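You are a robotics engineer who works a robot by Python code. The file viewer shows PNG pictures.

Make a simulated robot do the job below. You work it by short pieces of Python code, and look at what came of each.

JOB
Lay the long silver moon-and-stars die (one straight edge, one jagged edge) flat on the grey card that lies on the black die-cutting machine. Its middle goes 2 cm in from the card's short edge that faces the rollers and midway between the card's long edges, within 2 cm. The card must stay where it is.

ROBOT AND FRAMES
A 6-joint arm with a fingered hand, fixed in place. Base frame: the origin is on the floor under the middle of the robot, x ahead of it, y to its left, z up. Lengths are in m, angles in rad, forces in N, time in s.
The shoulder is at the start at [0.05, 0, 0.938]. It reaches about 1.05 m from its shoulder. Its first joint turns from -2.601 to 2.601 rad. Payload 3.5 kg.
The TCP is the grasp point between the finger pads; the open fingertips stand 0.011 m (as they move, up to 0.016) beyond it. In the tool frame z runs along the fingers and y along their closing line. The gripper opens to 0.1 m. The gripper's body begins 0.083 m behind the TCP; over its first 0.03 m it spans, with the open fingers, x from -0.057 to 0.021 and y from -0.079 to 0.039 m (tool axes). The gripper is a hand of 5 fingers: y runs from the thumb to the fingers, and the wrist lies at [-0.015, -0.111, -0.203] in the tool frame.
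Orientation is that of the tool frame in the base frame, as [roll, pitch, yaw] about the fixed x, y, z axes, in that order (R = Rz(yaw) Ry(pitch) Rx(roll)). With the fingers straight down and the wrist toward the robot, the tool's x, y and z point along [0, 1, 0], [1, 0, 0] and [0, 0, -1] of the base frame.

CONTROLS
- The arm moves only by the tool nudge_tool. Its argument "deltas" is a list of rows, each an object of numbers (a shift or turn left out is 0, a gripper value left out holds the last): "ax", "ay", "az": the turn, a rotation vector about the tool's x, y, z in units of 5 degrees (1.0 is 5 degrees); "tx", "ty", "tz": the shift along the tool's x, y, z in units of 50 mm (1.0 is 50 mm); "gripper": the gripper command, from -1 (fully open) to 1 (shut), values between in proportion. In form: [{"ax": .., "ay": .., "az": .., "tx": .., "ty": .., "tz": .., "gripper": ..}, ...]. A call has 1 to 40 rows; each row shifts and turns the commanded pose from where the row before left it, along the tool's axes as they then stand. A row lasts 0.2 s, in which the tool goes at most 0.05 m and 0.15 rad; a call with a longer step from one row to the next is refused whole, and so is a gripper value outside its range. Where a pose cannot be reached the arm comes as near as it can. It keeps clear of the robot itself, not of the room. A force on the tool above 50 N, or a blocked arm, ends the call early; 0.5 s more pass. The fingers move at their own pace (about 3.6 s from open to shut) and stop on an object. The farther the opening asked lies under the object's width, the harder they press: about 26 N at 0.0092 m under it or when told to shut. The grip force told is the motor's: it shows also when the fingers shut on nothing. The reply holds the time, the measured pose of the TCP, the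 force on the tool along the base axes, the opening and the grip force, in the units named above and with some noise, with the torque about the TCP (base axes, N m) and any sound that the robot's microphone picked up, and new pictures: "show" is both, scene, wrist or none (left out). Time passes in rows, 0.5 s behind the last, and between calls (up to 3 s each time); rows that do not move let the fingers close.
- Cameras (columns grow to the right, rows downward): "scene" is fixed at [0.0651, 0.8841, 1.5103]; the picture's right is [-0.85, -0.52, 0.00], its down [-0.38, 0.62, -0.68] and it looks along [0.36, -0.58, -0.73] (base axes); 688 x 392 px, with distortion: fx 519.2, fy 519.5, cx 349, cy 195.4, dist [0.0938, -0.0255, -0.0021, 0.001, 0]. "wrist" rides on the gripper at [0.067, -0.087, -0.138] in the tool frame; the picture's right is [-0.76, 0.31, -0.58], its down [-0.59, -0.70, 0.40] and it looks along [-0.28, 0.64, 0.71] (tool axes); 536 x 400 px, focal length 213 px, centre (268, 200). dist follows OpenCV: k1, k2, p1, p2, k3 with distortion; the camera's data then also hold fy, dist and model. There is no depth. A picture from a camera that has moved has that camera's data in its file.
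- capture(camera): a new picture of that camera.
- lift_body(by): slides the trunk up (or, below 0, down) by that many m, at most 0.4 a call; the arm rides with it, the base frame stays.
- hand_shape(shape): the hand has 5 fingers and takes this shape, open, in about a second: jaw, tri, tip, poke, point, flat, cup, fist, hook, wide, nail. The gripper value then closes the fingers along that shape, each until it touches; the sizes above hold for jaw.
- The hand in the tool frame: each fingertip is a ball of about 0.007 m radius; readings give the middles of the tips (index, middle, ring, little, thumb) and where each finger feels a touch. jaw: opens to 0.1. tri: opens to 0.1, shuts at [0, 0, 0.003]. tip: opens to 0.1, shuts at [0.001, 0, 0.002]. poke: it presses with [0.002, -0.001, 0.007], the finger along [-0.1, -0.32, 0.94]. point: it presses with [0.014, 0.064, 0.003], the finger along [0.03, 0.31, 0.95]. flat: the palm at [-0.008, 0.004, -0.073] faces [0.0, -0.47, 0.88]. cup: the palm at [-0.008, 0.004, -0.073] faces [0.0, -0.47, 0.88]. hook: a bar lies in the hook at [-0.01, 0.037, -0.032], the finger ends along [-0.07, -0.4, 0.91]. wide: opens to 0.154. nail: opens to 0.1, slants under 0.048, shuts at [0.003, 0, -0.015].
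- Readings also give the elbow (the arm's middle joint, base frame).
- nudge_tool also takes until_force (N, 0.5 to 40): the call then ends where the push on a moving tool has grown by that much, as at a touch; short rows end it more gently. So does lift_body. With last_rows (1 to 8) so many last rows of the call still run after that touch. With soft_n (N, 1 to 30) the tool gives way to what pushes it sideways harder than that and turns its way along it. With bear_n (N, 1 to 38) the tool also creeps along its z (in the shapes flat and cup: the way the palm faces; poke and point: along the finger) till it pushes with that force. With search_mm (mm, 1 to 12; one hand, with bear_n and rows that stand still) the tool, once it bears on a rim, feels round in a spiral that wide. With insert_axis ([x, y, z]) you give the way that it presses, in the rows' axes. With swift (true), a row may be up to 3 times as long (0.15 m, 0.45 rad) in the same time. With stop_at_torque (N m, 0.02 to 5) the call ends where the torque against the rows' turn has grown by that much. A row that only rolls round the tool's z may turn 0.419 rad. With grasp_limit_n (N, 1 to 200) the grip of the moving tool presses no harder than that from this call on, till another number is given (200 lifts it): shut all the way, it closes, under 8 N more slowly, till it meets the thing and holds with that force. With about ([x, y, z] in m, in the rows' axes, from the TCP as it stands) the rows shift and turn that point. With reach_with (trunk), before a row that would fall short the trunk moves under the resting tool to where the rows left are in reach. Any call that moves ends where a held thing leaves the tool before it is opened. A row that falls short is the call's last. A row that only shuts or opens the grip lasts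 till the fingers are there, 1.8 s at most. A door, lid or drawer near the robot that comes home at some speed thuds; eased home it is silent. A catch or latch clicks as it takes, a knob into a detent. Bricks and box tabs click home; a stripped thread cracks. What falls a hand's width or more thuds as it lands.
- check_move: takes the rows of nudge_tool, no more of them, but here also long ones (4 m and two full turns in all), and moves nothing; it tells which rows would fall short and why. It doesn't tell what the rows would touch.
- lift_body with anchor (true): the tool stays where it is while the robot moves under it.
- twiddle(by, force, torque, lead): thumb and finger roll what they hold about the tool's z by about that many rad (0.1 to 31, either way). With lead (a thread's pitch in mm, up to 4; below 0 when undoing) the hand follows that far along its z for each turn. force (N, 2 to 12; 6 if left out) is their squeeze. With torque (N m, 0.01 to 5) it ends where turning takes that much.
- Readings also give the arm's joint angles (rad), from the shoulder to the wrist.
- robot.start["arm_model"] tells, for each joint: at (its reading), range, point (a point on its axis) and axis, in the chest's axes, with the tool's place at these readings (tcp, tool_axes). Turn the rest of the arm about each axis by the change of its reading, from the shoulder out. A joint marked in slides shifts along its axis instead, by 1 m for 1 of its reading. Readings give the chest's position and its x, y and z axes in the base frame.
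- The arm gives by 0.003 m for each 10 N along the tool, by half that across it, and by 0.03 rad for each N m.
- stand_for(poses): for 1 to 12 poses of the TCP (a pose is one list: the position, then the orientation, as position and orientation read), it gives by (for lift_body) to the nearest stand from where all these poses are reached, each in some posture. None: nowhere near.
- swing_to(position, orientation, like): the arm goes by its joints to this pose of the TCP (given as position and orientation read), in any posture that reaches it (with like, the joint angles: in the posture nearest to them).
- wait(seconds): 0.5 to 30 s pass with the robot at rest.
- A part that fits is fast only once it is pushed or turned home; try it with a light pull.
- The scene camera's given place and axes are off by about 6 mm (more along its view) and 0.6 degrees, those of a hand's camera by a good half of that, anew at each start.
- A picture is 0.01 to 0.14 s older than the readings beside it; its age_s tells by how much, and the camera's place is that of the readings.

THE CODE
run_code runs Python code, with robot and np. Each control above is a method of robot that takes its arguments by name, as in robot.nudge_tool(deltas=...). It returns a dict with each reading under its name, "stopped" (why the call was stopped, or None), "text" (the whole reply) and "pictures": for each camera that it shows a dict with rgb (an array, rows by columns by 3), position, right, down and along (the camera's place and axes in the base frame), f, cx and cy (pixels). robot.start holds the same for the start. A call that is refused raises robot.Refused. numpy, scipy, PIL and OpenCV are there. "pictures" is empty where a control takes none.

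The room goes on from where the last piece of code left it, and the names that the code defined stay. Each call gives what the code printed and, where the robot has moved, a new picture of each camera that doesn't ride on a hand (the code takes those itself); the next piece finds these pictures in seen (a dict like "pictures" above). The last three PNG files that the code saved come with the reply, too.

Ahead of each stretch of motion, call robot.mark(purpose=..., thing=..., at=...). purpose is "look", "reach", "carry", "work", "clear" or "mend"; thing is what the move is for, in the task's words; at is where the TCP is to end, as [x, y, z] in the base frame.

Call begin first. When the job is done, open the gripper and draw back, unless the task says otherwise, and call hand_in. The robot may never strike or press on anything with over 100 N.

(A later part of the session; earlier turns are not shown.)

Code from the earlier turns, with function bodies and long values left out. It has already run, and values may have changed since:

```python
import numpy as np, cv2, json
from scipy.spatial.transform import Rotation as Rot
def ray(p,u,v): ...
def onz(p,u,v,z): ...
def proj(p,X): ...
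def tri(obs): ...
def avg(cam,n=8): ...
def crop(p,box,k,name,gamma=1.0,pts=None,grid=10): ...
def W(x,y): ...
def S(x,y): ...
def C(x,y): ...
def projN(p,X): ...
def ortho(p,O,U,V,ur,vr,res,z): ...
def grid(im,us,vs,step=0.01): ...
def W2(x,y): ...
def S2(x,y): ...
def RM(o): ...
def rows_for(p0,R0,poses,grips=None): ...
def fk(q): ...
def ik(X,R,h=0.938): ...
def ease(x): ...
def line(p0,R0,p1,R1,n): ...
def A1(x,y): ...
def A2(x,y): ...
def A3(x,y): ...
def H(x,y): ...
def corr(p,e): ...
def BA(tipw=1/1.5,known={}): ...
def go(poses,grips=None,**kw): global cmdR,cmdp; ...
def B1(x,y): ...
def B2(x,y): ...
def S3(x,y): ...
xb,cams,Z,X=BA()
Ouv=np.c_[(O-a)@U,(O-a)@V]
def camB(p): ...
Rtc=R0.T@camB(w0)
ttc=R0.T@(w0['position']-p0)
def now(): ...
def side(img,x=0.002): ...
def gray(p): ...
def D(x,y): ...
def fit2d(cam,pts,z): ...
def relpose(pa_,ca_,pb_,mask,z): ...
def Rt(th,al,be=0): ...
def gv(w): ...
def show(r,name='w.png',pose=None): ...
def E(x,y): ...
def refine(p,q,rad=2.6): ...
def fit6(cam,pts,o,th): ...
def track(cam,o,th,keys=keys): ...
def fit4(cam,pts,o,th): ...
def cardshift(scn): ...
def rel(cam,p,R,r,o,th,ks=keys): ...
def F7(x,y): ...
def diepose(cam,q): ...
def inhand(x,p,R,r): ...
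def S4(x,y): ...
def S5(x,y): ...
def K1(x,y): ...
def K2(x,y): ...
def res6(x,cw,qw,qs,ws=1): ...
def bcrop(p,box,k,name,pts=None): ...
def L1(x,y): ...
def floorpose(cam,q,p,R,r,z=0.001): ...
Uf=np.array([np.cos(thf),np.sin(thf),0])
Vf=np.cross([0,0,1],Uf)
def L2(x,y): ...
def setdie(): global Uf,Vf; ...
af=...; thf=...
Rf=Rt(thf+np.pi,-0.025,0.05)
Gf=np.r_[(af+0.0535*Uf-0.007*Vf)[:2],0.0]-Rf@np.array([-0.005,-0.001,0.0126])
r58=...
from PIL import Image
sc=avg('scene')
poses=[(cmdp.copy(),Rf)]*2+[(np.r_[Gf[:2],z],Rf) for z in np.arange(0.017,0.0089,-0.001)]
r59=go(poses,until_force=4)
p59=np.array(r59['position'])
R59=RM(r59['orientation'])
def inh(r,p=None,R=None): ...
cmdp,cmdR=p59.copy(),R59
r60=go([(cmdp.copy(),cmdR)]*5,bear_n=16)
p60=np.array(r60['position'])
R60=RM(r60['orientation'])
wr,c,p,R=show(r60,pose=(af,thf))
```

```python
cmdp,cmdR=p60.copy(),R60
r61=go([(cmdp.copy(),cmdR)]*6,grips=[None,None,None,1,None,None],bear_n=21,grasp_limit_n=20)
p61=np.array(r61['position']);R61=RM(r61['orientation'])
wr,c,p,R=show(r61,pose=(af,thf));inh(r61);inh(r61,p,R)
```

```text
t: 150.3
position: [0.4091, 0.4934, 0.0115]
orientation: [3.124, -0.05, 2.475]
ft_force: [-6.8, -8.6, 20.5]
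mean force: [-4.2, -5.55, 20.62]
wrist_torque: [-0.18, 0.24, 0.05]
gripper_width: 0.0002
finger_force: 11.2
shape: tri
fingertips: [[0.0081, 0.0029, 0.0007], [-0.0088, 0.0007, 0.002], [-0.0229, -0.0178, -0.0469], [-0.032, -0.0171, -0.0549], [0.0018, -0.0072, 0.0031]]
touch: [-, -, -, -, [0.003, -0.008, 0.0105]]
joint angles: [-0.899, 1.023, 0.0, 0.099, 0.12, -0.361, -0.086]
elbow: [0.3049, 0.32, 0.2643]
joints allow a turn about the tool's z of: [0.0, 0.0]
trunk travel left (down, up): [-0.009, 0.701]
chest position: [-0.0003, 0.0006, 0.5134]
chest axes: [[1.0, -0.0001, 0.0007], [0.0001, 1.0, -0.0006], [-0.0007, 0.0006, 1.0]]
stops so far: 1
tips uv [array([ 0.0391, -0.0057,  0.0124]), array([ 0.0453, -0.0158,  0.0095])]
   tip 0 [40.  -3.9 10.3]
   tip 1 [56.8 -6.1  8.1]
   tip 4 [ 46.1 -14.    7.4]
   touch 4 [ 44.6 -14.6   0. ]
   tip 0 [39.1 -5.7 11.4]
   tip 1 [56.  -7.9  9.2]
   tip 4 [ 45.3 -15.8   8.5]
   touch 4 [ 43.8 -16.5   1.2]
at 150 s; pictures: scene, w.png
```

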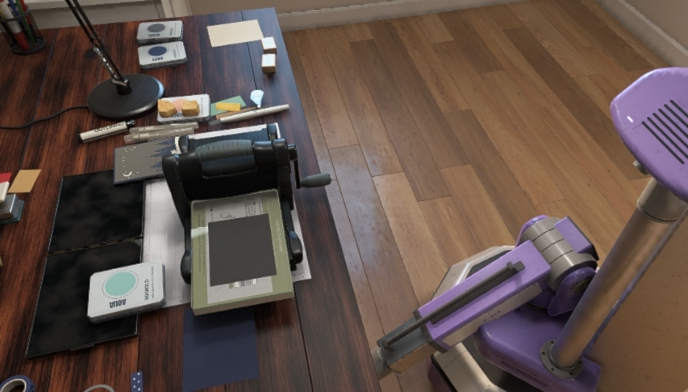

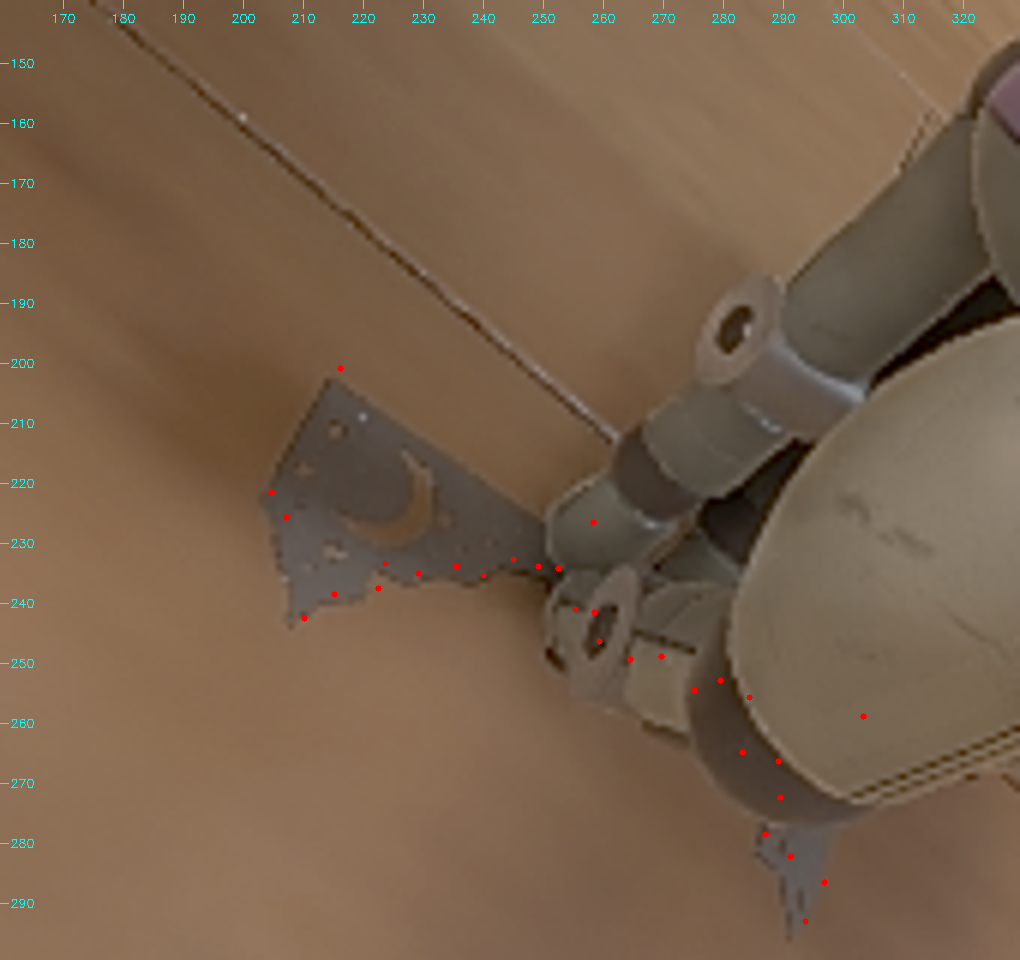

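```python
import re
names=sorted([k for k in globals() if re.fullmatch(r'r\d+[a-z]?',k) and isinstance(globals()[k],dict) and 'fingertips' in globals()[k]],key=lambda k:globals()[k]['t'])
def mm(a): return ','.join('%.1f'%(1000*x) for x in a)
for k_ in names:
    r=globals()[k_];R_=RM(r['orientation']);F=R_.T@np.array(r['ft_force'])
    s='%s t%.0f %s z%.1f roll%.3f be%.3f w%.1f ff%.1f F(%.1f,%.1f,%.1f) I(%s) '%(k_,r['t'],r.get('shape'),1000*r['position'][2],-R_[2,1],R_[2,0],1000*r['gripper_width'],r['finger_force'],*F,mm(r['fingertips'][0]))
    if r.get('shape') in('tri','jaw'): s+='M(%s) '%mm(r['fingertips'][1])
    s+='T(%s)'%mm(r['fingertips'][4])
    for i,tt in enumerate(r.get('touch') or []):
        if tt: s+=' c%d(%s)'%(i,mm(tt))
    print(s)
print((np.array(Ouv)*1000).round(1).tolist())
```

```text
r1 t5 nail z841.1 roll-0.001 be-0.002 w28.2 ff0.1 F(0.8,-0.5,0.2) I(2.5,20.6,-14.0) T(1.9,-22.2,-15.9)
r2 t6 nail z758.9 roll-0.001 be-0.002 w28.2 ff0.0 F(-0.4,-0.2,0.6) I(2.5,20.6,-14.0) T(1.9,-22.2,-15.9)
r3 t8 nail z753.5 roll0.004 be0.000 w28.1 ff0.1 F(1.4,0.5,0.2) I(2.5,20.6,-14.0) T(1.9,-22.2,-15.9)
r4 t10 nail z744.0 roll-0.011 be0.001 w28.1 ff0.1 F(0.7,0.8,-2.8) I(2.2,20.5,-14.6) T(1.9,-22.2,-15.9) c0(4.8,20.4,-6.3)
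r5 t13 nail z742.5 roll-0.004 be-0.001 w0.2 ff3.2 F(0.5,0.3,-1.6) I(4.6,4.7,-17.0) T(1.7,-7.3,-15.8)
r6 t14 nail z752.7 roll-0.004 be0.000 w0.2 ff3.6 F(-0.6,-0.1,0.1) I(4.8,3.5,-16.8) T(2.6,-8.1,-16.1)
r7 t17 nail z748.4 roll-0.049 be0.006 w29.4 ff0.1 F(0.0,0.2,-0.5) I(1.4,21.5,-13.7) T(2.3,-22.7,-14.6)
r8 t19 nail z745.3 roll-0.049 be0.006 w28.8 ff0.1 F(1.1,-0.7,-1.9) I(1.4,21.5,-13.7) T(1.7,-22.3,-14.5) c4(-2.0,-24.3,-6.3)
r9 t21 nail z741.4 roll-0.052 be0.008 w17.4 ff0.1 F(1.7,1.1,-7.6) I(2.5,15.0,-15.8) T(3.3,-16.4,-15.9) c0(2.7,13.7,-7.2) c4(-0.5,-16.7,-8.0)
r10 t23 nail z741.3 roll-0.051 be0.006 w0.0 ff4.8 F(0.2,0.0,-2.6) I(3.5,5.5,-15.4) T(1.1,-6.2,-16.0) c4(3.5,-2.4,-11.3)
r11 t25 nail z747.3 roll-0.045 be-0.003 w38.4 ff0.2 F(-0.3,-0.9,-0.8) I(2.2,25.4,-14.8) T(0.8,-26.7,-13.7) c0(9.3,59.6,-43.1)
r12 t27 nail z743.3 roll-0.036 be-0.006 w33.0 ff0.1 F(0.0,0.2,-0.8) I(1.6,23.4,-13.1) T(1.7,-24.1,-14.6) c4(-2.2,-25.7,-6.7)
r13 t29 nail z744.5 roll-0.040 be-0.003 w29.2 ff0.0 F(1.6,-1.0,-6.0) I(1.8,20.7,-14.6) T(2.8,-22.5,-14.6) c0(4.9,21.2,-5.4) c4(-0.6,-24.2,-6.6)
r14 t30 nail z742.8 roll-0.036 be-0.005 w14.6 ff5.2 F(1.4,-0.7,0.2) I(4.1,12.9,-16.1) T(2.9,-14.4,-16.1)
r15 t31 nail z747.9 roll-0.036 be-0.005 w20.6 ff0.1 F(-0.5,-0.3,0.8) I(2.7,18.2,-13.6) T(2.8,-18.6,-14.3)
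r16 t33 nail z745.3 roll-0.038 be0.003 w31.3 ff0.0 F(0.3,-0.2,-0.7) I(2.0,22.8,-14.1) T(1.9,-22.8,-14.8) c4(-2.3,-23.8,-7.5)
r17 t35 nail z744.3 roll-0.038 be0.003 w29.6 ff0.0 F(-0.6,1.5,-5.0) I(2.2,20.9,-12.6) T(1.4,-22.8,-15.6) c0(5.1,21.7,-5.0) c4(-2.0,-23.2,-7.3)
r18 t38 tip z773.4 roll0.120 be-0.003 w98.1 ff0.0 F(0.5,-0.5,-0.3) I(1.2,54.3,-0.6) T(1.7,-55.5,3.2)
r19 t42 tip z768.0 roll0.118 be0.003 w29.9 ff0.0 F(-0.8,-0.1,-0.1) I(-0.1,22.2,4.3) T(0.1,-23.0,3.4)
r20 t43 tip z765.7 roll0.118 be0.003 w30.0 ff0.1 F(-0.1,-0.1,-1.1) I(-0.1,22.2,4.3) T(0.1,-23.0,3.4) c0(3.6,26.5,10.7)
r21 t46 tip z771.7 roll0.404 be0.001 w30.1 ff0.1 F(1.6,-1.4,-3.6) I(-0.1,22.2,4.3) T(0.1,-23.0,3.4) c0(1.8,26.8,10.0)
r22 t49 tip z769.4 roll0.404 be-0.002 w31.1 ff0.2 F(-0.2,-0.6,-2.0) I(-0.1,22.2,4.3) T(0.1,-23.0,3.4) c0(0.9,27.6,11.4)
r23 t52 tip z770.8 roll0.404 be0.002 w30.0 ff0.1 F(0.1,-1.3,-0.8) I(-0.1,22.2,4.3) T(0.1,-23.0,3.4) c0(2.3,26.2,11.4)
r24 t55 tip z771.3 roll0.404 be0.004 w32.1 ff0.1 F(0.8,-1.4,-2.3) I(0.5,22.9,3.6) T(0.1,-23.0,3.4) c0(-0.3,27.5,11.7)
r25 t57 tip z769.3 roll0.003 be-0.002 w27.0 ff0.0 F(0.1,-1.4,1.0) I(0.6,21.5,4.5) T(0.1,-23.0,3.4)
r26 t58 tip z754.7 roll0.002 be-0.002 w27.0 ff0.0 F(-0.7,-0.8,0.5) I(0.6,21.5,4.5) T(0.1,-23.0,3.4)
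r27 t60 tip z755.0 roll0.002 be-0.002 w18.2 ff0.0 F(-0.3,0.6,-0.4) I(1.9,9.4,1.5) T(0.1,-13.6,3.7)
r29 t61 tip z755.0 roll0.002 be-0.002 w4.8 ff0.1 F(-0.3,0.1,-0.6) I(1.1,10.8,2.5) T(0.0,-8.4,4.1)
r31 t69 tip z719.0 roll0.002 be-0.002 w26.1 ff0.1 F(0.1,0.1,0.1) I(0.6,21.8,3.3) T(0.0,-23.0,2.8)
r32 t81 nail z70.5 roll-0.034 be0.003 w13.2 ff0.0 F(0.1,0.5,-0.9) I(3.7,13.3,-15.3) T(1.8,-14.0,-16.8)
r33 t85 nail z11.5 roll-0.048 be-0.002 w13.2 ff0.0 F(0.4,0.1,0.5) I(3.7,13.3,-15.3) T(1.8,-14.0,-16.8)
r34 t86 nail z-4.1 roll-0.082 be0.082 w6.1 ff0.1 F(-0.7,0.8,0.9) I(3.8,11.1,-15.0) T(2.8,-10.7,-15.3)
r35 t88 nail z-7.0 roll-0.081 be0.081 w6.4 ff0.1 F(0.8,1.3,-3.2) I(3.8,11.1,-15.0) T(1.7,-9.5,-15.7) c4(-1.9,-10.4,-8.3)
r36 t89 nail z-7.4 roll-0.042 be0.083 w7.0 ff0.0 F(1.3,0.0,-5.0) I(3.8,11.1,-15.0) T(1.6,-11.3,-15.5) c4(-1.9,-8.7,-8.7)
r37 t90 nail z-7.6 roll-0.005 be0.084 w7.5 ff0.0 F(-0.6,-0.5,-5.8) I(4.1,10.9,-15.9) T(1.6,-11.3,-15.5) c0(6.8,8.6,-7.3) c4(-2.2,-4.8,-8.5)
r38 t92 nail z-4.8 roll0.154 be0.184 w16.4 ff0.1 F(0.5,0.1,-0.3) I(4.1,15.8,-13.6) T(2.9,-15.6,-15.3)
r39 t93 nail z-4.7 roll0.149 be0.185 w15.1 ff0.1 F(0.1,0.2,-3.5) I(3.4,15.6,-14.6) T(2.9,-15.6,-15.3) c0(-1.8,12.8,-7.0)
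r40 t95 nail z-7.6 roll0.144 be0.184 w17.2 ff0.1 F(0.3,1.3,-14.1) I(3.2,14.6,-15.8) T(2.9,-15.6,-15.3) c0(-1.2,11.7,-9.1)
r41 t96 nail z-7.0 roll0.084 be0.187 w15.5 ff0.1 F(-1.1,1.4,-19.0) I(2.6,14.1,-14.8) T(2.9,-15.6,-15.3) c0(-1.9,13.3,-7.0)
r42 t100 nail z12.8 roll-0.006 be0.139 w82.3 ff0.1 F(-1.0,0.3,0.3) I(-0.3,48.6,2.0) T(-0.1,-49.3,3.3)
r43 t105 tip z18.1 roll0.178 be0.039 w8.8 ff0.0 F(0.1,-0.5,-0.7) I(1.0,11.9,3.0) T(-0.6,-12.3,3.3)
r44 t108 tip z11.7 roll0.061 be0.039 w6.6 ff0.1 F(0.8,-0.6,-3.5) I(1.0,11.9,3.0) T(0.7,-12.0,4.2) c4(4.2,-13.7,12.6)
r45 t109 tip z10.0 roll0.115 be0.108 w20.1 ff0.1 F(-0.3,-0.6,-5.2) I(0.4,11.1,2.3) T(-0.4,-12.3,3.4) c0(3.6,15.1,9.9)
r46 t115 tri z17.0 roll0.053 be0.053 w20.0 ff0.0 F(0.1,0.3,0.6) I(9.0,17.5,4.0) M(-9.0,17.9,3.9) T(-0.8,-19.5,3.2)
r47 t118 tri z13.0 roll0.020 be-0.001 w18.6 ff0.2 F(0.6,0.8,-1.9) I(9.0,17.5,4.0) M(-8.8,17.8,4.0) T(-0.7,-18.3,3.2) c1(-13.1,19.2,12.7)
r48 t119 tri z12.0 roll0.001 be-0.037 w19.6 ff0.1 F(1.0,0.6,-7.3) I(9.0,17.5,4.0) M(-8.8,17.8,4.0) T(-0.2,-16.5,2.4) c1(-4.8,17.8,12.1) c4(4.6,-19.1,11.7)
r49 t121 tri z12.1 roll0.005 be-0.023 w5.3 ff3.8 F(-0.4,0.4,-0.4) I(8.1,1.4,-0.4) M(-7.8,6.9,1.5) T(-0.7,-9.2,0.9)
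r50 t123 tri z17.1 roll-0.005 be0.017 w9.2 ff0.2 F(1.0,0.2,0.6) I(8.4,11.2,3.3) M(-9.2,11.0,3.5) T(0.1,-11.6,1.9)
r51 t126 tri z13.5 roll-0.016 be0.019 w2.6 ff0.0 F(-0.5,-0.6,-0.2) I(8.1,8.9,2.9) M(-9.5,8.4,4.5) T(0.5,-10.0,2.7) c4(3.3,-12.5,12.8)
r52 t127 tri z12.4 roll0.010 be0.040 w2.9 ff0.1 F(0.4,-0.4,-2.4) I(8.1,8.9,2.9) M(-9.0,8.3,4.5) T(0.5,-10.0,2.7) c1(-11.4,9.4,12.6) c4(2.7,-12.0,12.7)
r53 t128 tri z12.6 roll0.010 be0.040 w1.5 ff4.2 F(-0.6,0.0,-2.0) I(8.6,6.4,1.1) M(-8.9,3.6,4.6) T(0.1,-3.5,1.7) c1(-8.9,3.4,8.5)
r54 t133 tip z14.5 roll0.047 be0.147 w18.2 ff0.0 F(-0.0,0.5,-0.7) I(0.4,15.7,3.1) T(0.5,-18.2,3.3)
r55 t136 tip z11.4 roll0.056 be0.150 w18.8 ff0.0 F(1.0,-1.7,-2.1) I(-0.1,16.2,2.5) T(0.5,-18.2,3.3) c0(-0.5,19.1,9.0) c4(-5.2,-17.8,12.0)
r56 t138 tip z11.1 roll0.056 be0.150 w16.0 ff4.3 F(0.4,-0.8,-6.6) I(1.4,13.8,3.5) T(-0.1,-16.0,3.1) c0(-3.9,16.6,9.1) c4(-1.1,-16.6,11.2)
r57 t139 tip z13.3 roll0.056 be0.150 w9.8 ff0.1 F(1.1,-0.2,-0.8) I(0.0,13.1,2.9) T(0.1,-12.7,3.8)
r58 t144 tri z17.7 roll-0.023 be0.057 w11.5 ff0.1 F(-0.2,0.3,0.1) I(9.3,11.5,3.3) M(-8.8,8.9,4.4) T(-0.6,-17.1,3.2)
r59 t147 tri z12.3 roll-0.023 be0.057 w3.3 ff0.0 F(0.3,0.2,-0.3) I(8.6,9.4,2.4) M(-7.7,7.3,4.9) T(0.0,-9.0,3.2)
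r60 t148 tri z11.3 roll-0.023 be0.057 w4.2 ff0.1 F(2.0,-1.8,-15.4) I(8.6,9.4,2.4) M(-9.4,7.9,2.9) T(0.6,-9.9,2.3) c1(-12.0,9.1,11.8) c4(3.7,-11.9,12.2)
r61 t150 tri z11.5 roll-0.018 be0.050 w0.2 ff11.2 F(1.1,-10.6,-20.7) I(8.1,2.9,0.7) M(-8.8,0.7,2.0) T(1.8,-7.2,3.1) c4(3.0,-8.0,10.5)
[[98.0, -0.0], [97.4, -27.5], [95.5, -34.2], [90.7, -26.9], [85.6, -26.1], [86.6, -19.9], [84.7, -15.1], [78.4, -16.9], [77.0, -8.5], [71.6, -8.8], [67.9, -12.6], [61.1, -10.9], [56.6, -14.0], [51.1, -14.2], [45.8, -12.1], [41.1, -7.9], [38.2, -9.4], [34.3, -10.6], [31.4, -15.3], [27.5, -16.4], [23.2, -20.3], [18.5, -21.6], [19.4, -25.2], [14.6, -29.1], [12.9, -33.9], [4.4, -23.5], [1.2, -21.7], [0.0, -0.0]]
at 150 s; pictures: none, as the robot has not moved
```

```python
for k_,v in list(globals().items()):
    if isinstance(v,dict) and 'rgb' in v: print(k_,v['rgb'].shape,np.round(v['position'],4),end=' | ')
print()
for k_ in names:
    r=globals()[k_]
    print(k_,r['t'],r['position'],r['orientation'],list(r['pictures'].keys()),(r['stopped'] or '')[:60], r.get('sound'))
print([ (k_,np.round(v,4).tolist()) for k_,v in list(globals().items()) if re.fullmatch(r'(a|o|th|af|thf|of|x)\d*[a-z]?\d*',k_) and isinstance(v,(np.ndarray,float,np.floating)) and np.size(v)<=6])
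```

```text
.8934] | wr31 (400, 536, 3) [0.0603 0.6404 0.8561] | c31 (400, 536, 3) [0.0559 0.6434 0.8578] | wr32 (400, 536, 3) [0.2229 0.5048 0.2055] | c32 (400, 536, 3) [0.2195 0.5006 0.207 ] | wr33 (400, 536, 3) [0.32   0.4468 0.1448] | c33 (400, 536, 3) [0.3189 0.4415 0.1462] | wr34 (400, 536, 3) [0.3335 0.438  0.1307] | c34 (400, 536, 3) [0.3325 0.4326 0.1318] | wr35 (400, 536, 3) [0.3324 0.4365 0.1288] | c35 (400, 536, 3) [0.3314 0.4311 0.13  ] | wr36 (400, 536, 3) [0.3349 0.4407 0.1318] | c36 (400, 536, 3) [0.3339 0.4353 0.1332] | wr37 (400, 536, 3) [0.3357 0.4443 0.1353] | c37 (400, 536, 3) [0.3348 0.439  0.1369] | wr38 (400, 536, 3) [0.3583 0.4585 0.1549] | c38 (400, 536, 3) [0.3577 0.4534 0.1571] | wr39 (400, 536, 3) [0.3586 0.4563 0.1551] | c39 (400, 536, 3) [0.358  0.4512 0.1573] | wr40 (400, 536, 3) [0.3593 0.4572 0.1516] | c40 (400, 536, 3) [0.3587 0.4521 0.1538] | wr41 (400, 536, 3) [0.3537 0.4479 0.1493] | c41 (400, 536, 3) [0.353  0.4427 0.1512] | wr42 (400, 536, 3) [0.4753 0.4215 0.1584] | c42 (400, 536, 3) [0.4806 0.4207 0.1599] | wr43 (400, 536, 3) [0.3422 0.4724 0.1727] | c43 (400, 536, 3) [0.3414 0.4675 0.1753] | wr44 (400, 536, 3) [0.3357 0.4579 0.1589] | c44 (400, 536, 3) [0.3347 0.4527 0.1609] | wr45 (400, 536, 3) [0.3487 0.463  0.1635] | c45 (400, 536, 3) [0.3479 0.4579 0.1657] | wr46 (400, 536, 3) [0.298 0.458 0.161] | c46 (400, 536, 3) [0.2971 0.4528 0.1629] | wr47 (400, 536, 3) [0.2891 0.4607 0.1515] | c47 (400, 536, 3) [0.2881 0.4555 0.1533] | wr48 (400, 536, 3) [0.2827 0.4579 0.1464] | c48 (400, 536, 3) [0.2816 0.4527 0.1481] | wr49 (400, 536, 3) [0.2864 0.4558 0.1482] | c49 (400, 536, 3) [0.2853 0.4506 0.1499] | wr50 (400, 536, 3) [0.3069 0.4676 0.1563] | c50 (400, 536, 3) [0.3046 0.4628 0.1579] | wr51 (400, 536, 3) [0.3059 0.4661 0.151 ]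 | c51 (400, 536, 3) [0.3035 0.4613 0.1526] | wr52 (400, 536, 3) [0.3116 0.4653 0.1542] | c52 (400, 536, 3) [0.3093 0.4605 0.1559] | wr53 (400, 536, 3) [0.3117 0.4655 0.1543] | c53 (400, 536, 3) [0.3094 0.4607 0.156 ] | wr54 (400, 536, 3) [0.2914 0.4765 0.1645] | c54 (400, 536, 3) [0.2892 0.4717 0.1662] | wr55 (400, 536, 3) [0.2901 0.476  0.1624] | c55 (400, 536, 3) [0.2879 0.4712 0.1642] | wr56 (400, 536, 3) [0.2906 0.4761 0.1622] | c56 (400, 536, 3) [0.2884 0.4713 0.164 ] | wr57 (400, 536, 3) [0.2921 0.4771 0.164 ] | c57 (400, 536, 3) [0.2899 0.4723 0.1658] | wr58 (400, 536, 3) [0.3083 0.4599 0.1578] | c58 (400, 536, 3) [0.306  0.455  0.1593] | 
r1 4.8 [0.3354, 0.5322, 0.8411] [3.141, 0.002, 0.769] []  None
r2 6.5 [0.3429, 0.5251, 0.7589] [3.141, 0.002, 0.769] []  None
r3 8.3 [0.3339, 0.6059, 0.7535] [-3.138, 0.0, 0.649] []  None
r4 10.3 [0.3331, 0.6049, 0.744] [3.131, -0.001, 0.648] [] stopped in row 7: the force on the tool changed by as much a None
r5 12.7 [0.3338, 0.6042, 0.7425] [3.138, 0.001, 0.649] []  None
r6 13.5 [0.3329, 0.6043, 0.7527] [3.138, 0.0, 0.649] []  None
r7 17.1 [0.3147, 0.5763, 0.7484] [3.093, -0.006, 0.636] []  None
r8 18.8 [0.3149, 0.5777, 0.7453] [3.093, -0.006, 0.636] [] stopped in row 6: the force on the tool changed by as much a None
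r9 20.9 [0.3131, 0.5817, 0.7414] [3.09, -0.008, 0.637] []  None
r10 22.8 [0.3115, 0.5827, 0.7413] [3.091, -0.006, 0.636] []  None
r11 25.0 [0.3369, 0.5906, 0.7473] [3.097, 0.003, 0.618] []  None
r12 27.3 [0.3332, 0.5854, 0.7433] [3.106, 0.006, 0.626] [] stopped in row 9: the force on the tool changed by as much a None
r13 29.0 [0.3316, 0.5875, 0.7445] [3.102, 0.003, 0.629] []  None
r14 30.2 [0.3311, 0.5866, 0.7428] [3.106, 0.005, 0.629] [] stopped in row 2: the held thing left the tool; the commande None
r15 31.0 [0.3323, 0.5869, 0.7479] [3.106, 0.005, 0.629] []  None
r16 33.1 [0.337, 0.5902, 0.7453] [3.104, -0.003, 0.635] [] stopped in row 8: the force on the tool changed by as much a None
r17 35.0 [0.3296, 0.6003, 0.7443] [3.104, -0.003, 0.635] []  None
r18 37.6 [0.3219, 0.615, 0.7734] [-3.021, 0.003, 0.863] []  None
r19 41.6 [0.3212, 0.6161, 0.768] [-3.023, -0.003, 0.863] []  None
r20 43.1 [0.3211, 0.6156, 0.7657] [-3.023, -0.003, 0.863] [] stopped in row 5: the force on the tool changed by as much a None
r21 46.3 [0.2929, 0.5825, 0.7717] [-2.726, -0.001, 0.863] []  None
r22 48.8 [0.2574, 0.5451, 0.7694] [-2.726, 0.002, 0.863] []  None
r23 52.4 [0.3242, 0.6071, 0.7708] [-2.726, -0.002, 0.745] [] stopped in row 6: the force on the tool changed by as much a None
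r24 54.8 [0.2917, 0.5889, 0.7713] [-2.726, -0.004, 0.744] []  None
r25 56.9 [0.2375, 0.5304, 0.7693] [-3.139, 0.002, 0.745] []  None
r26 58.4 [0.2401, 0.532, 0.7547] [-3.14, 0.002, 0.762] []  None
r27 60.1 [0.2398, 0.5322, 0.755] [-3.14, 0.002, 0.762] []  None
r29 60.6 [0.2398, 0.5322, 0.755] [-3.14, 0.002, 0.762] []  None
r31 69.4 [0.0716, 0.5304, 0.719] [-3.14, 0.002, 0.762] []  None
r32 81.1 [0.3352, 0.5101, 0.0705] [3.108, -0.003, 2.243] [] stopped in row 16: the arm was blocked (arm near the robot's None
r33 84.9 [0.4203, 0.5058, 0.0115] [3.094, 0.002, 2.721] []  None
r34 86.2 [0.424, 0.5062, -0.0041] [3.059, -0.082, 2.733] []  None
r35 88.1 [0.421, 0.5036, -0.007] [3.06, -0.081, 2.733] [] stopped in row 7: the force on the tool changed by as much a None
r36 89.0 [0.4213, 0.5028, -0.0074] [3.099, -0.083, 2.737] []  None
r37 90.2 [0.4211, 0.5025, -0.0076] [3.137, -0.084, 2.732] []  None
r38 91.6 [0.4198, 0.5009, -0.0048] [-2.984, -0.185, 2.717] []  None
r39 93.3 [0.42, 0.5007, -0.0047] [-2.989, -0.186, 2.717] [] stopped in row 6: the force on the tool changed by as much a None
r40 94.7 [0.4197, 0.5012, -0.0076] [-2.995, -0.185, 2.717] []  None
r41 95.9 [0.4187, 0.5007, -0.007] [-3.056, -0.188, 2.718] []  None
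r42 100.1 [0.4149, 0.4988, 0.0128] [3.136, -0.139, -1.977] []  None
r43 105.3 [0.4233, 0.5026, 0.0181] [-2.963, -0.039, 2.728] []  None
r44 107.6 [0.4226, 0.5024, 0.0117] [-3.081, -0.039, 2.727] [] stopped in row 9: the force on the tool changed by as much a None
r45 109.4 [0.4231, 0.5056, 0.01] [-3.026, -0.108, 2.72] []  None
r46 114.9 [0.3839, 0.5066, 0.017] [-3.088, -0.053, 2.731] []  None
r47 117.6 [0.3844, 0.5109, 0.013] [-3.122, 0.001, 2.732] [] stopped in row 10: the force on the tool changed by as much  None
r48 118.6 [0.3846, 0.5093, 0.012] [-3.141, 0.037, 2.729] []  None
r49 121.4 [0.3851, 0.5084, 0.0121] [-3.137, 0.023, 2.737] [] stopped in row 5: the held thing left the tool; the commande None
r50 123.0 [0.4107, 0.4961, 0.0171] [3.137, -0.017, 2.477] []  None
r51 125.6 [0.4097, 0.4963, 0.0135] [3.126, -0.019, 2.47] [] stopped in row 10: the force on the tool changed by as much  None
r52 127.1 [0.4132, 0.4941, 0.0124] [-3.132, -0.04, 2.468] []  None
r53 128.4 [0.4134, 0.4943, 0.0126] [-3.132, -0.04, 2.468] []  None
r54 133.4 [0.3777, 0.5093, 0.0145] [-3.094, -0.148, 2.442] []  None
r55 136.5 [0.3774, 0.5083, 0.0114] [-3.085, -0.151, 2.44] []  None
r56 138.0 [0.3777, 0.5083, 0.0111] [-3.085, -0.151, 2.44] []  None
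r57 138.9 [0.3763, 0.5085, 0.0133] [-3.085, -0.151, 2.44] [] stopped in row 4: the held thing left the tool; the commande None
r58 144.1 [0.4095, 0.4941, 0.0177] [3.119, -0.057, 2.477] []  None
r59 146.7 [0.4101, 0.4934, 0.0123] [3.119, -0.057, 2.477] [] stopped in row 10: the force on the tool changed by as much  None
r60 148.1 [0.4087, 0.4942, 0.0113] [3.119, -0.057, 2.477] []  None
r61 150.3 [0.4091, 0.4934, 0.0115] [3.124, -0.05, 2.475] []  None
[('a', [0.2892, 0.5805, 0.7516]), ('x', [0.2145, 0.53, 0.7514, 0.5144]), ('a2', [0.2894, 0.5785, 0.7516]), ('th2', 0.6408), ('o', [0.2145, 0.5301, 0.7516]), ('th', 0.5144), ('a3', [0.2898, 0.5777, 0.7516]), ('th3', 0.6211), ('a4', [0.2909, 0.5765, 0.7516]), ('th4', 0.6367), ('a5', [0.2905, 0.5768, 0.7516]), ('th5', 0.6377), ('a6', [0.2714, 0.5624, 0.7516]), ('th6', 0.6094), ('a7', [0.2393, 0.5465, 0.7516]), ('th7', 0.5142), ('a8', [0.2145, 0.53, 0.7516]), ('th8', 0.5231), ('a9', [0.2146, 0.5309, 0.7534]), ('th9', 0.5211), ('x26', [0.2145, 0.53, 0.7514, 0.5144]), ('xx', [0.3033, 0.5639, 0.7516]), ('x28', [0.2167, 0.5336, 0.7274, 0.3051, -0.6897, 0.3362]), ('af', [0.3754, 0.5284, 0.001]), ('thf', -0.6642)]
at 150 s; pictures: none, as the robot has not moved
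```

```python
wr61,c61=wr,c
def tile(n,box=(185,175,315,305),k=4):
    w=globals().get('wr%d'%n);r=globals()['r%d'%n]
    if w is None: return np.zeros(((box[3]-box[1])*k,(box[2]-box[0])*k,3),np.uint8)
    c=corr(w,xb[6:12]);R_=camB(w)@Rtc.T;p_=w['position']-R_@ttc
    pts=[proj(c,p_+R_@np.array(t_,float)) for t_ in (r.get('touch') or []) if t_]
    bcrop(w,box,k,'tmp.jpg',pts)
    a=np.array(Image.open('tmp.jpg'));cv2.putText(a,'r%d'%n,(60,60),0,1,(0,255,0),2);return a
def mont(ns,name,cols=3,**kw):
    ts=[tile(n,**kw) for n in ns]
    while len(ts)%cols: ts.append(np.zeros_like(ts[0]))
    Image.fromarray(np.vstack([np.hstack(ts[i:i+cols]) for i in range(0,len(ts),cols)])).save(name)
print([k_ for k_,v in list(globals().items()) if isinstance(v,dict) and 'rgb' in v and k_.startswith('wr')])
mont([48,49,51,52,53,54,55,56,57],'m1.png')
mont([35,36,37,39,40,41,44,45,47],'m2.png')
mont([4,5,6,9,10,13,14,16,17],'m3.png')
```

```text
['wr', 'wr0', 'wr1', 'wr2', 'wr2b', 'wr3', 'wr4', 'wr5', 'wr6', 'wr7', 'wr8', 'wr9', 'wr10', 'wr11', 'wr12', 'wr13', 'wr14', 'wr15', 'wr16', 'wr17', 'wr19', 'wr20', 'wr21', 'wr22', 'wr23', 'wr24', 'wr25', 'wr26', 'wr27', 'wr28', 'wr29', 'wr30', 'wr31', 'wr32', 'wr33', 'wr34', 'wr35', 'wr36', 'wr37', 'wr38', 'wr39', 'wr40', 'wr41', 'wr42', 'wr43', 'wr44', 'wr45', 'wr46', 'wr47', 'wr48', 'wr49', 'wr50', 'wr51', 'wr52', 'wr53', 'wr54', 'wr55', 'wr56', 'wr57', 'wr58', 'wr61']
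at 150 s; pictures: m1.png, m2.png, m3.png
```

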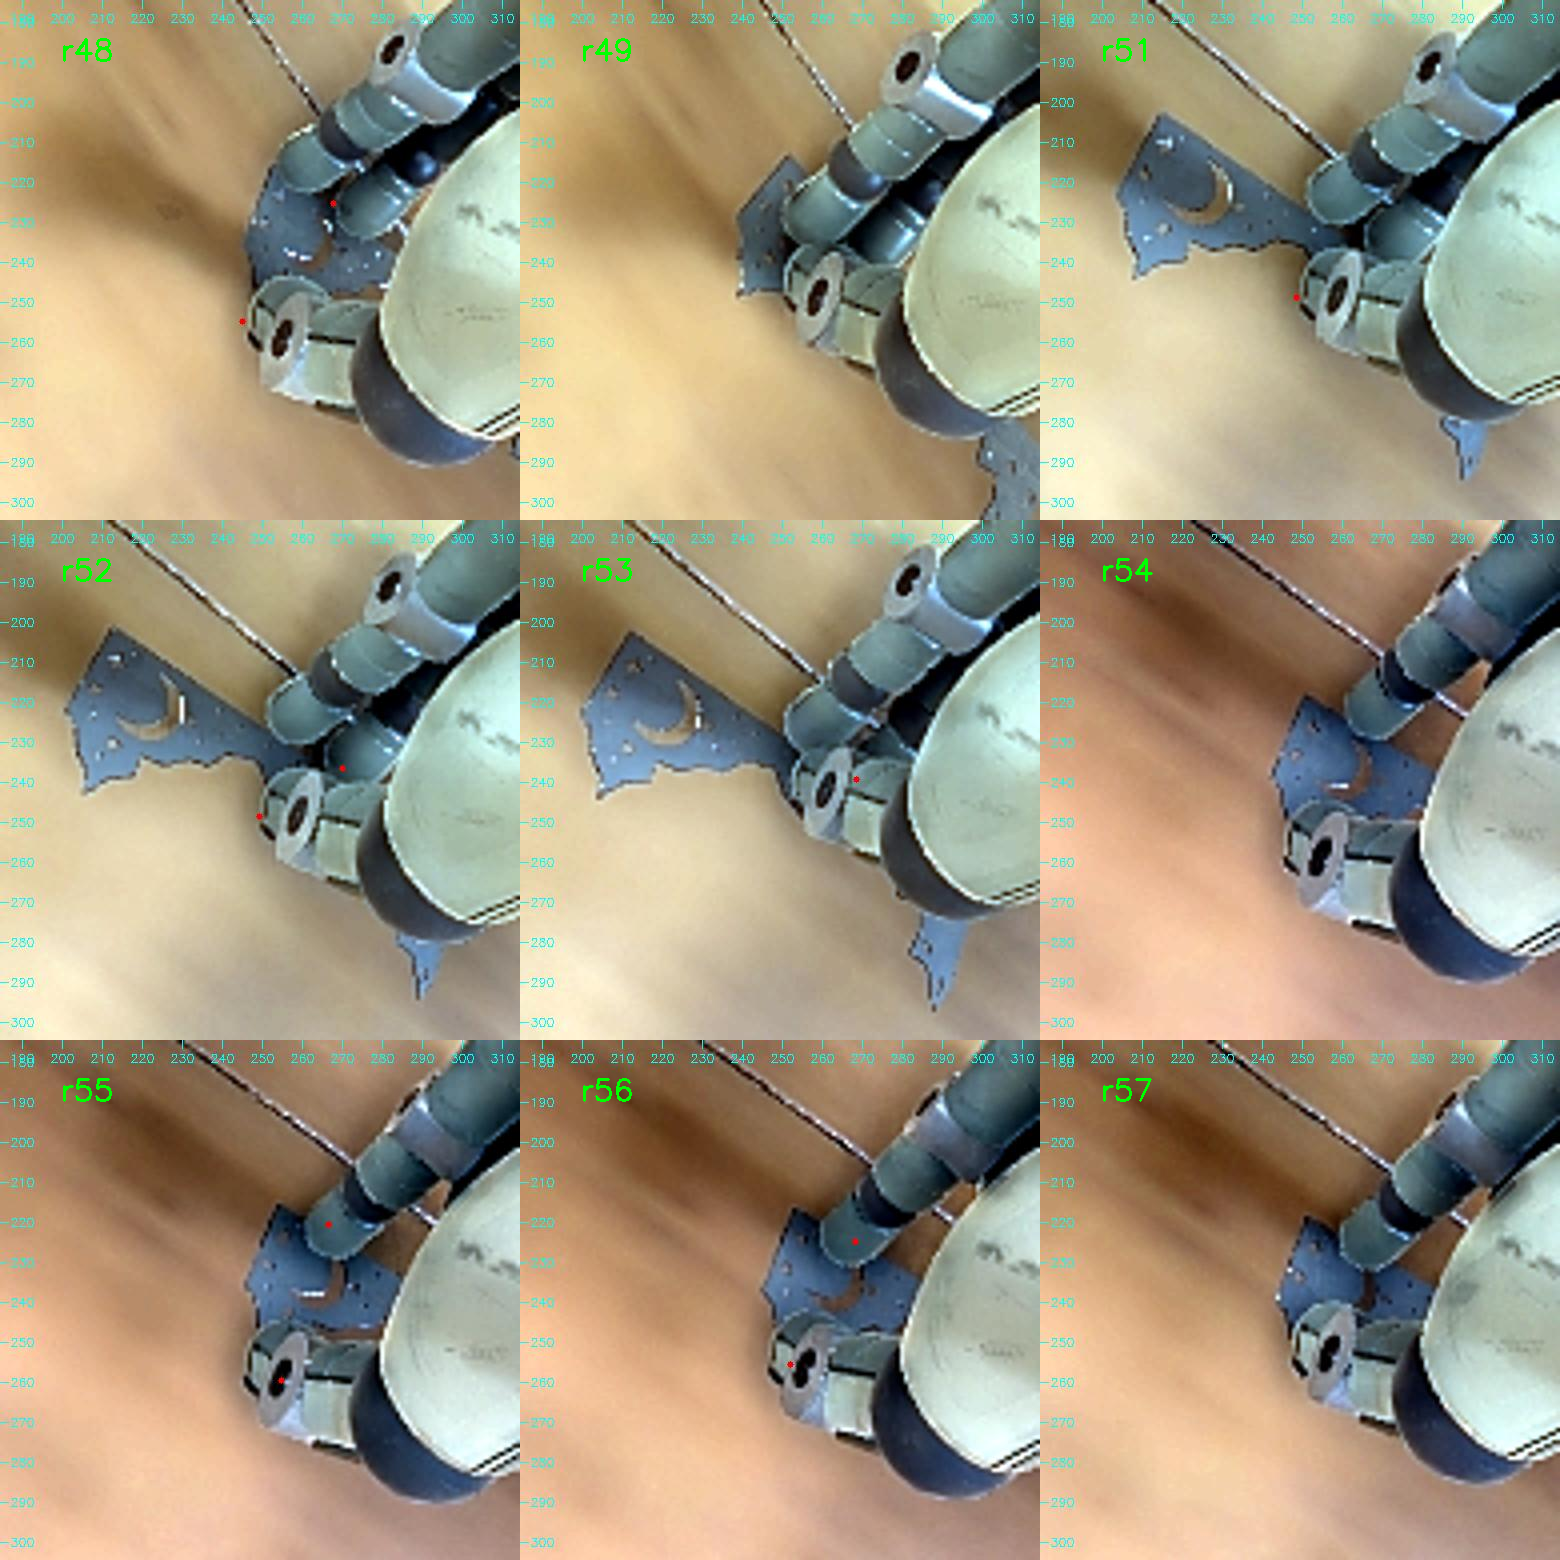

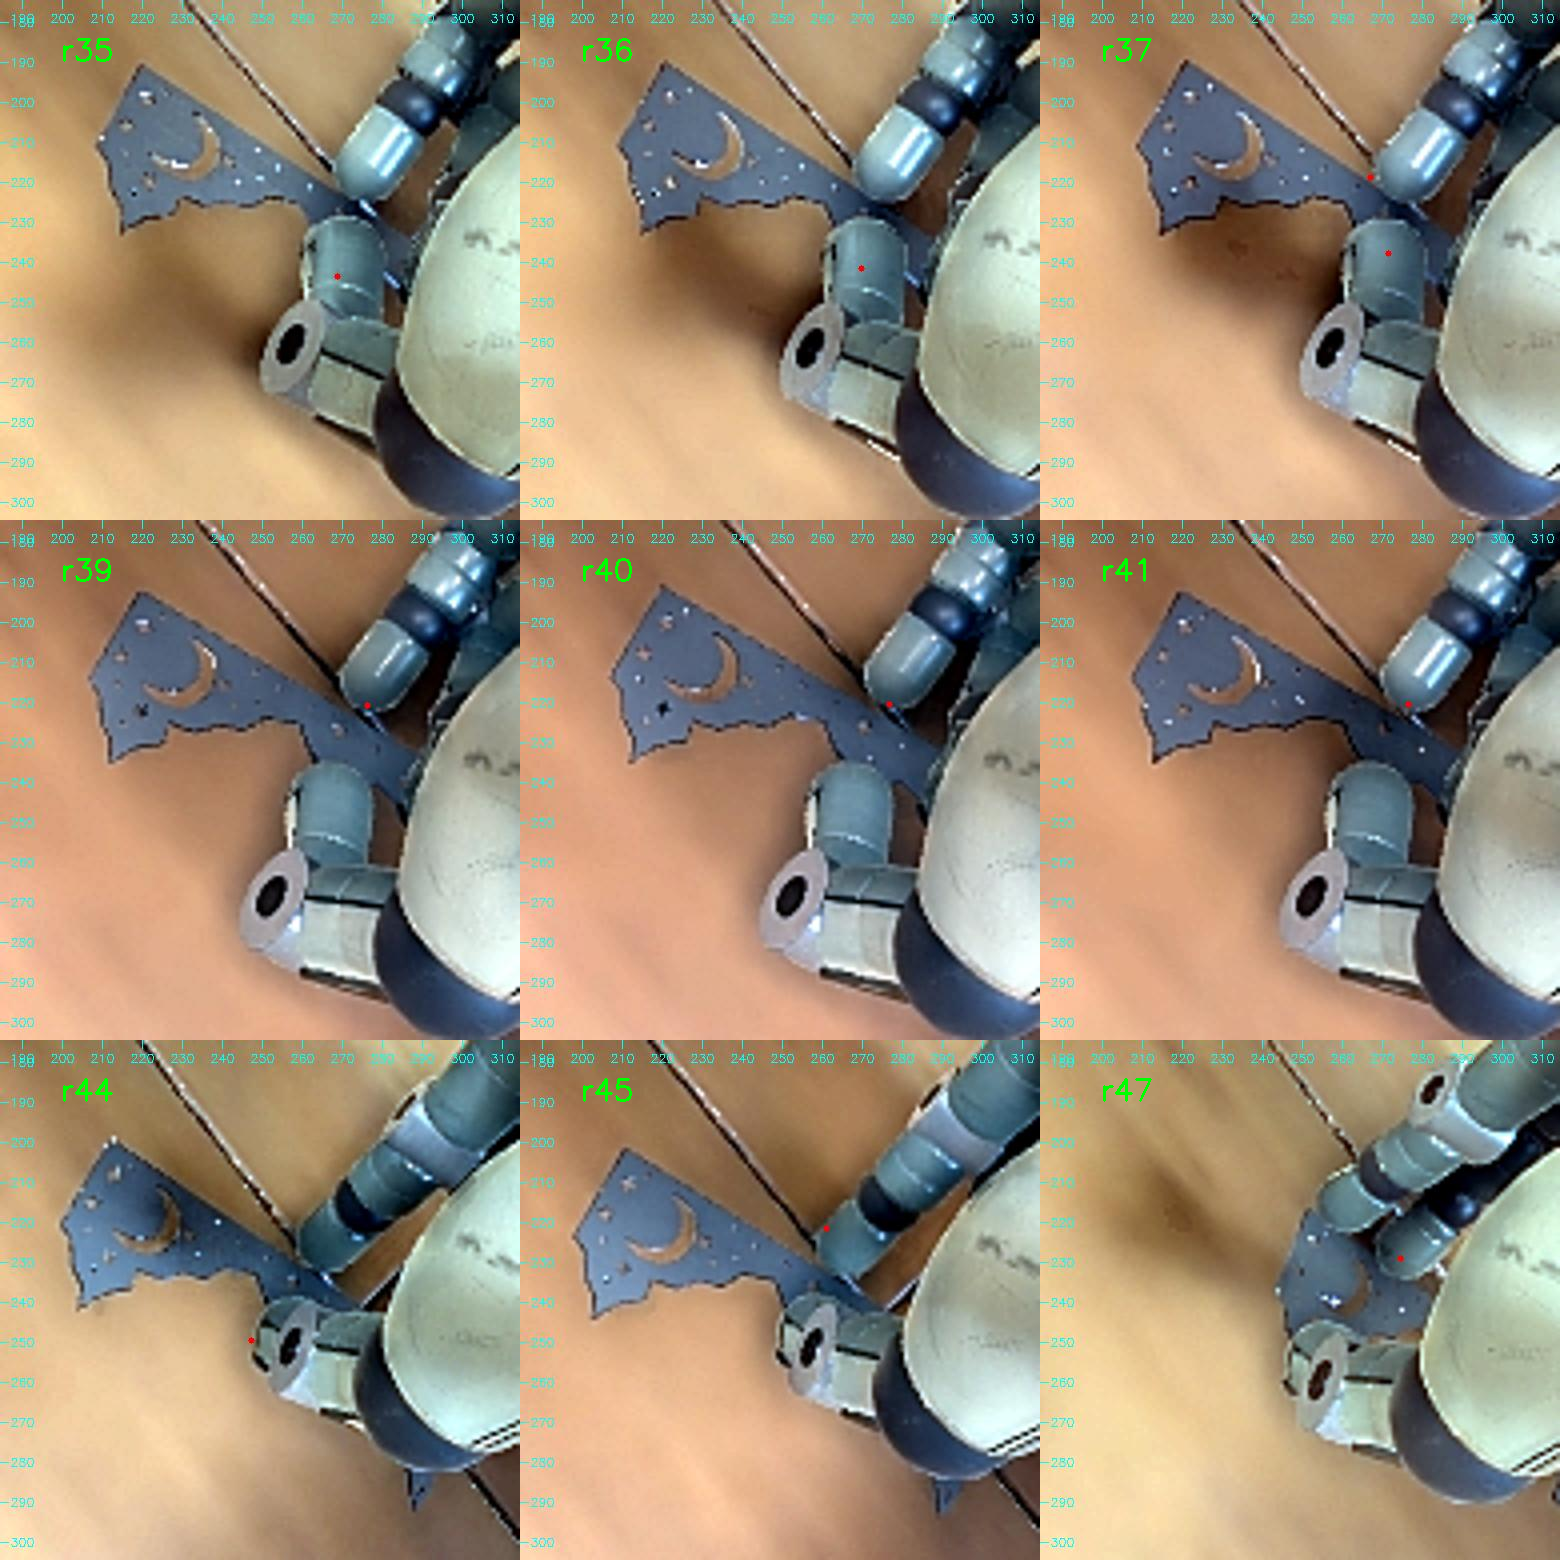

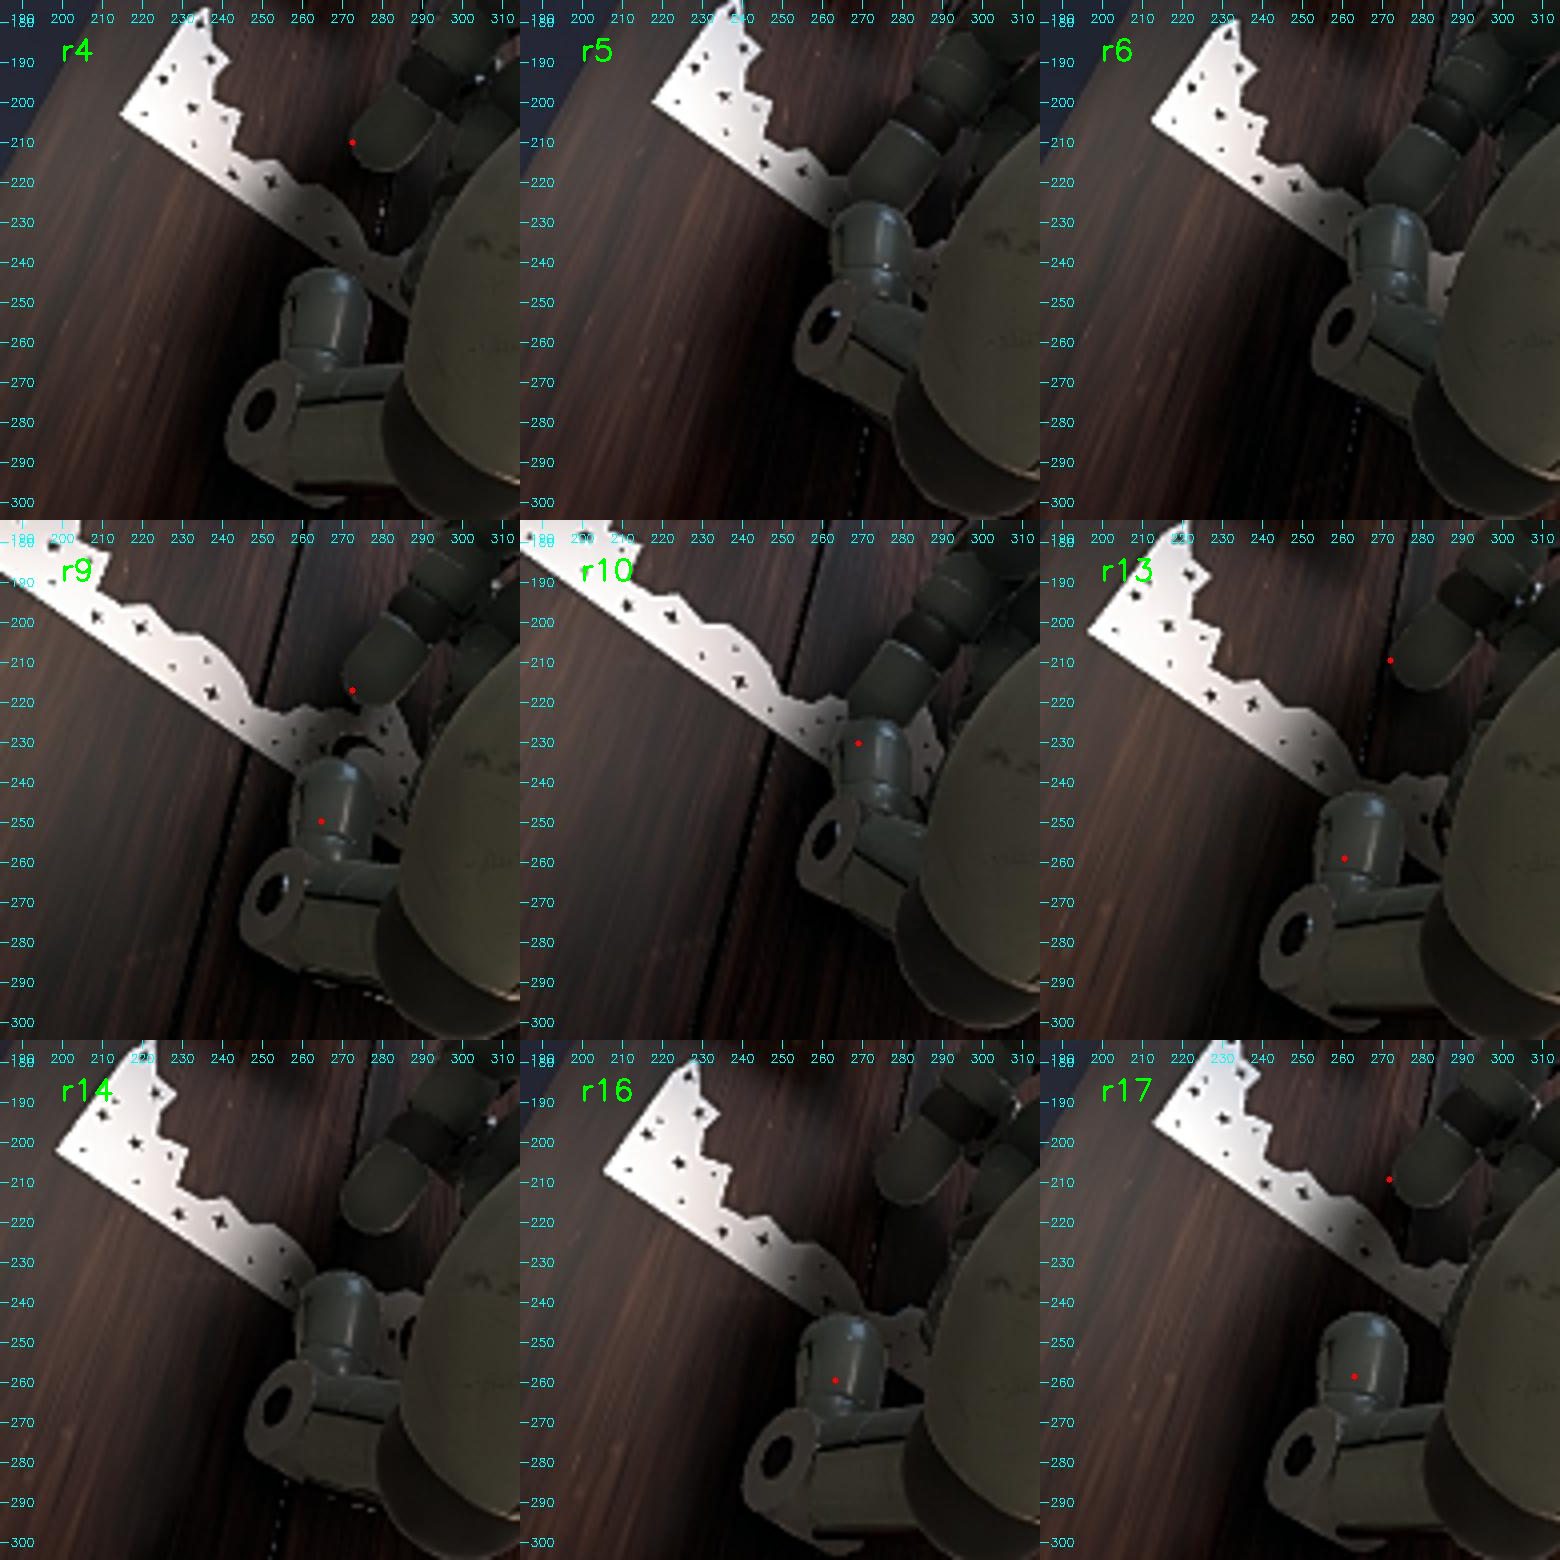

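```python
Rk=Rt(thf+np.pi,0.068,0.125)
Ic=np.array([0.0003,0.0220,0.0036])
Bk=af+0.0135*Uf+0.002*Vf; Bk[2]=0.0073
Gk=Bk-Rk@Ic
print(Gk)
cmdp,cmdR=p61.copy(),R61
mid=np.r_[(p61[:2]*0.6+Gk[:2]*0.4),0.028]
poses=[(p61+[0,0,0.001],R61),(p61+[0,0,0.004],R61),(p61+[0,0,0.009],R61)]
poses+=line(poses[-1][0],R61,Gk+[0,0,0.022],Rk,5)
print(robot.check_move(deltas=rows_for(cmdp,cmdR,poses+[(Gk+[0,0,0.0],Rk),(Gk-[0,0,0.004],Rk)]))['text'])
```

```text
[0.3745711  0.50408972 0.0123172 ]
every row is in reach
fingertips at the last pose, as now bent (base frame): [[0.371, 0.512, 0.001], [0.383, 0.5, -0.002], [0.389, 0.475, 0.046], [0.397, 0.47, 0.053], [0.37, 0.5, -0.001]]
at 150 s; pictures: scene
```

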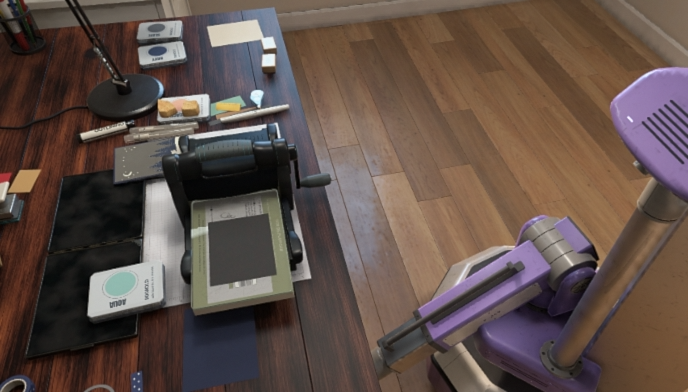

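```python
for dd in (0.004,0.008,0.012,0.02):
    q=Gk-dd*np.array([0.6,0.8,0])-[0,0,0.004]
    print(dd,robot.check_move(deltas=rows_for(cmdp,cmdR,poses+[(q,Rk)]))['text'][:90].replace('\n',' '))
robot.mark(purpose='mend',thing='long silver moon-and-stars die',at=[float(x) for x in Gk])
r62=go(poses,grips=[gv(0.02)]+[None]*(len(poses)-1),grasp_limit_n=8)
wr62,c62,p,R=show(r62,pose=(af,thf))
```

```text
0.004 would fall short: row 9 (row 9: the arm would meet the robot's body; short by 0.004 m and 
0.008 would fall short: row 9 (row 9: the arm would meet the robot's body; short by 0.007 m and 
0.012 would fall short: row 9 (row 9: the arm would meet the robot's body; short by 0.008 m and 
0.02 would fall short: row 9 (row 9: the arm would meet the robot's body; short by 0.014 m and 
t: 152.9
position: [0.3736, 0.5039, 0.0266]
orientation: [-3.084, -0.123, 2.476]
ft_force: [0.1, -0.4, 0.2]
wrist_torque: [0.0, 0.01, -0.03]
gripper_width: 0.0204
finger_force: 0.1
shape: tri
fingertips: [[0.0083, 0.0163, 0.0042], [-0.0095, 0.0173, 0.0042], [-0.0236, -0.0177, -0.0409], [-0.0345, -0.0157, -0.0487], [0.0002, -0.0186, 0.0033]]
joint angles: [-0.935, 1.058, 0.0, 0.091, 0.188, -0.469, -0.073]
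elbow: [0.2925, 0.3287, 0.2829]
joints allow a turn about the tool's z of: [0.0, -2.967]
trunk travel left (down, up): [-0.009, 0.701]
chest position: [-0.0019, 0.0013, 0.5133]
chest axes: [[1.0, 0.0, -0.0001], [0.0, 1.0, -0.0017], [0.0001, 0.0017, 1.0]]
stops so far: 1
tips uv [array([ 0.0064, -0.0047,  0.0232]), array([ 0.0146, -0.0396,  0.0251])]
at 153 s; pictures: scene, w.png
```

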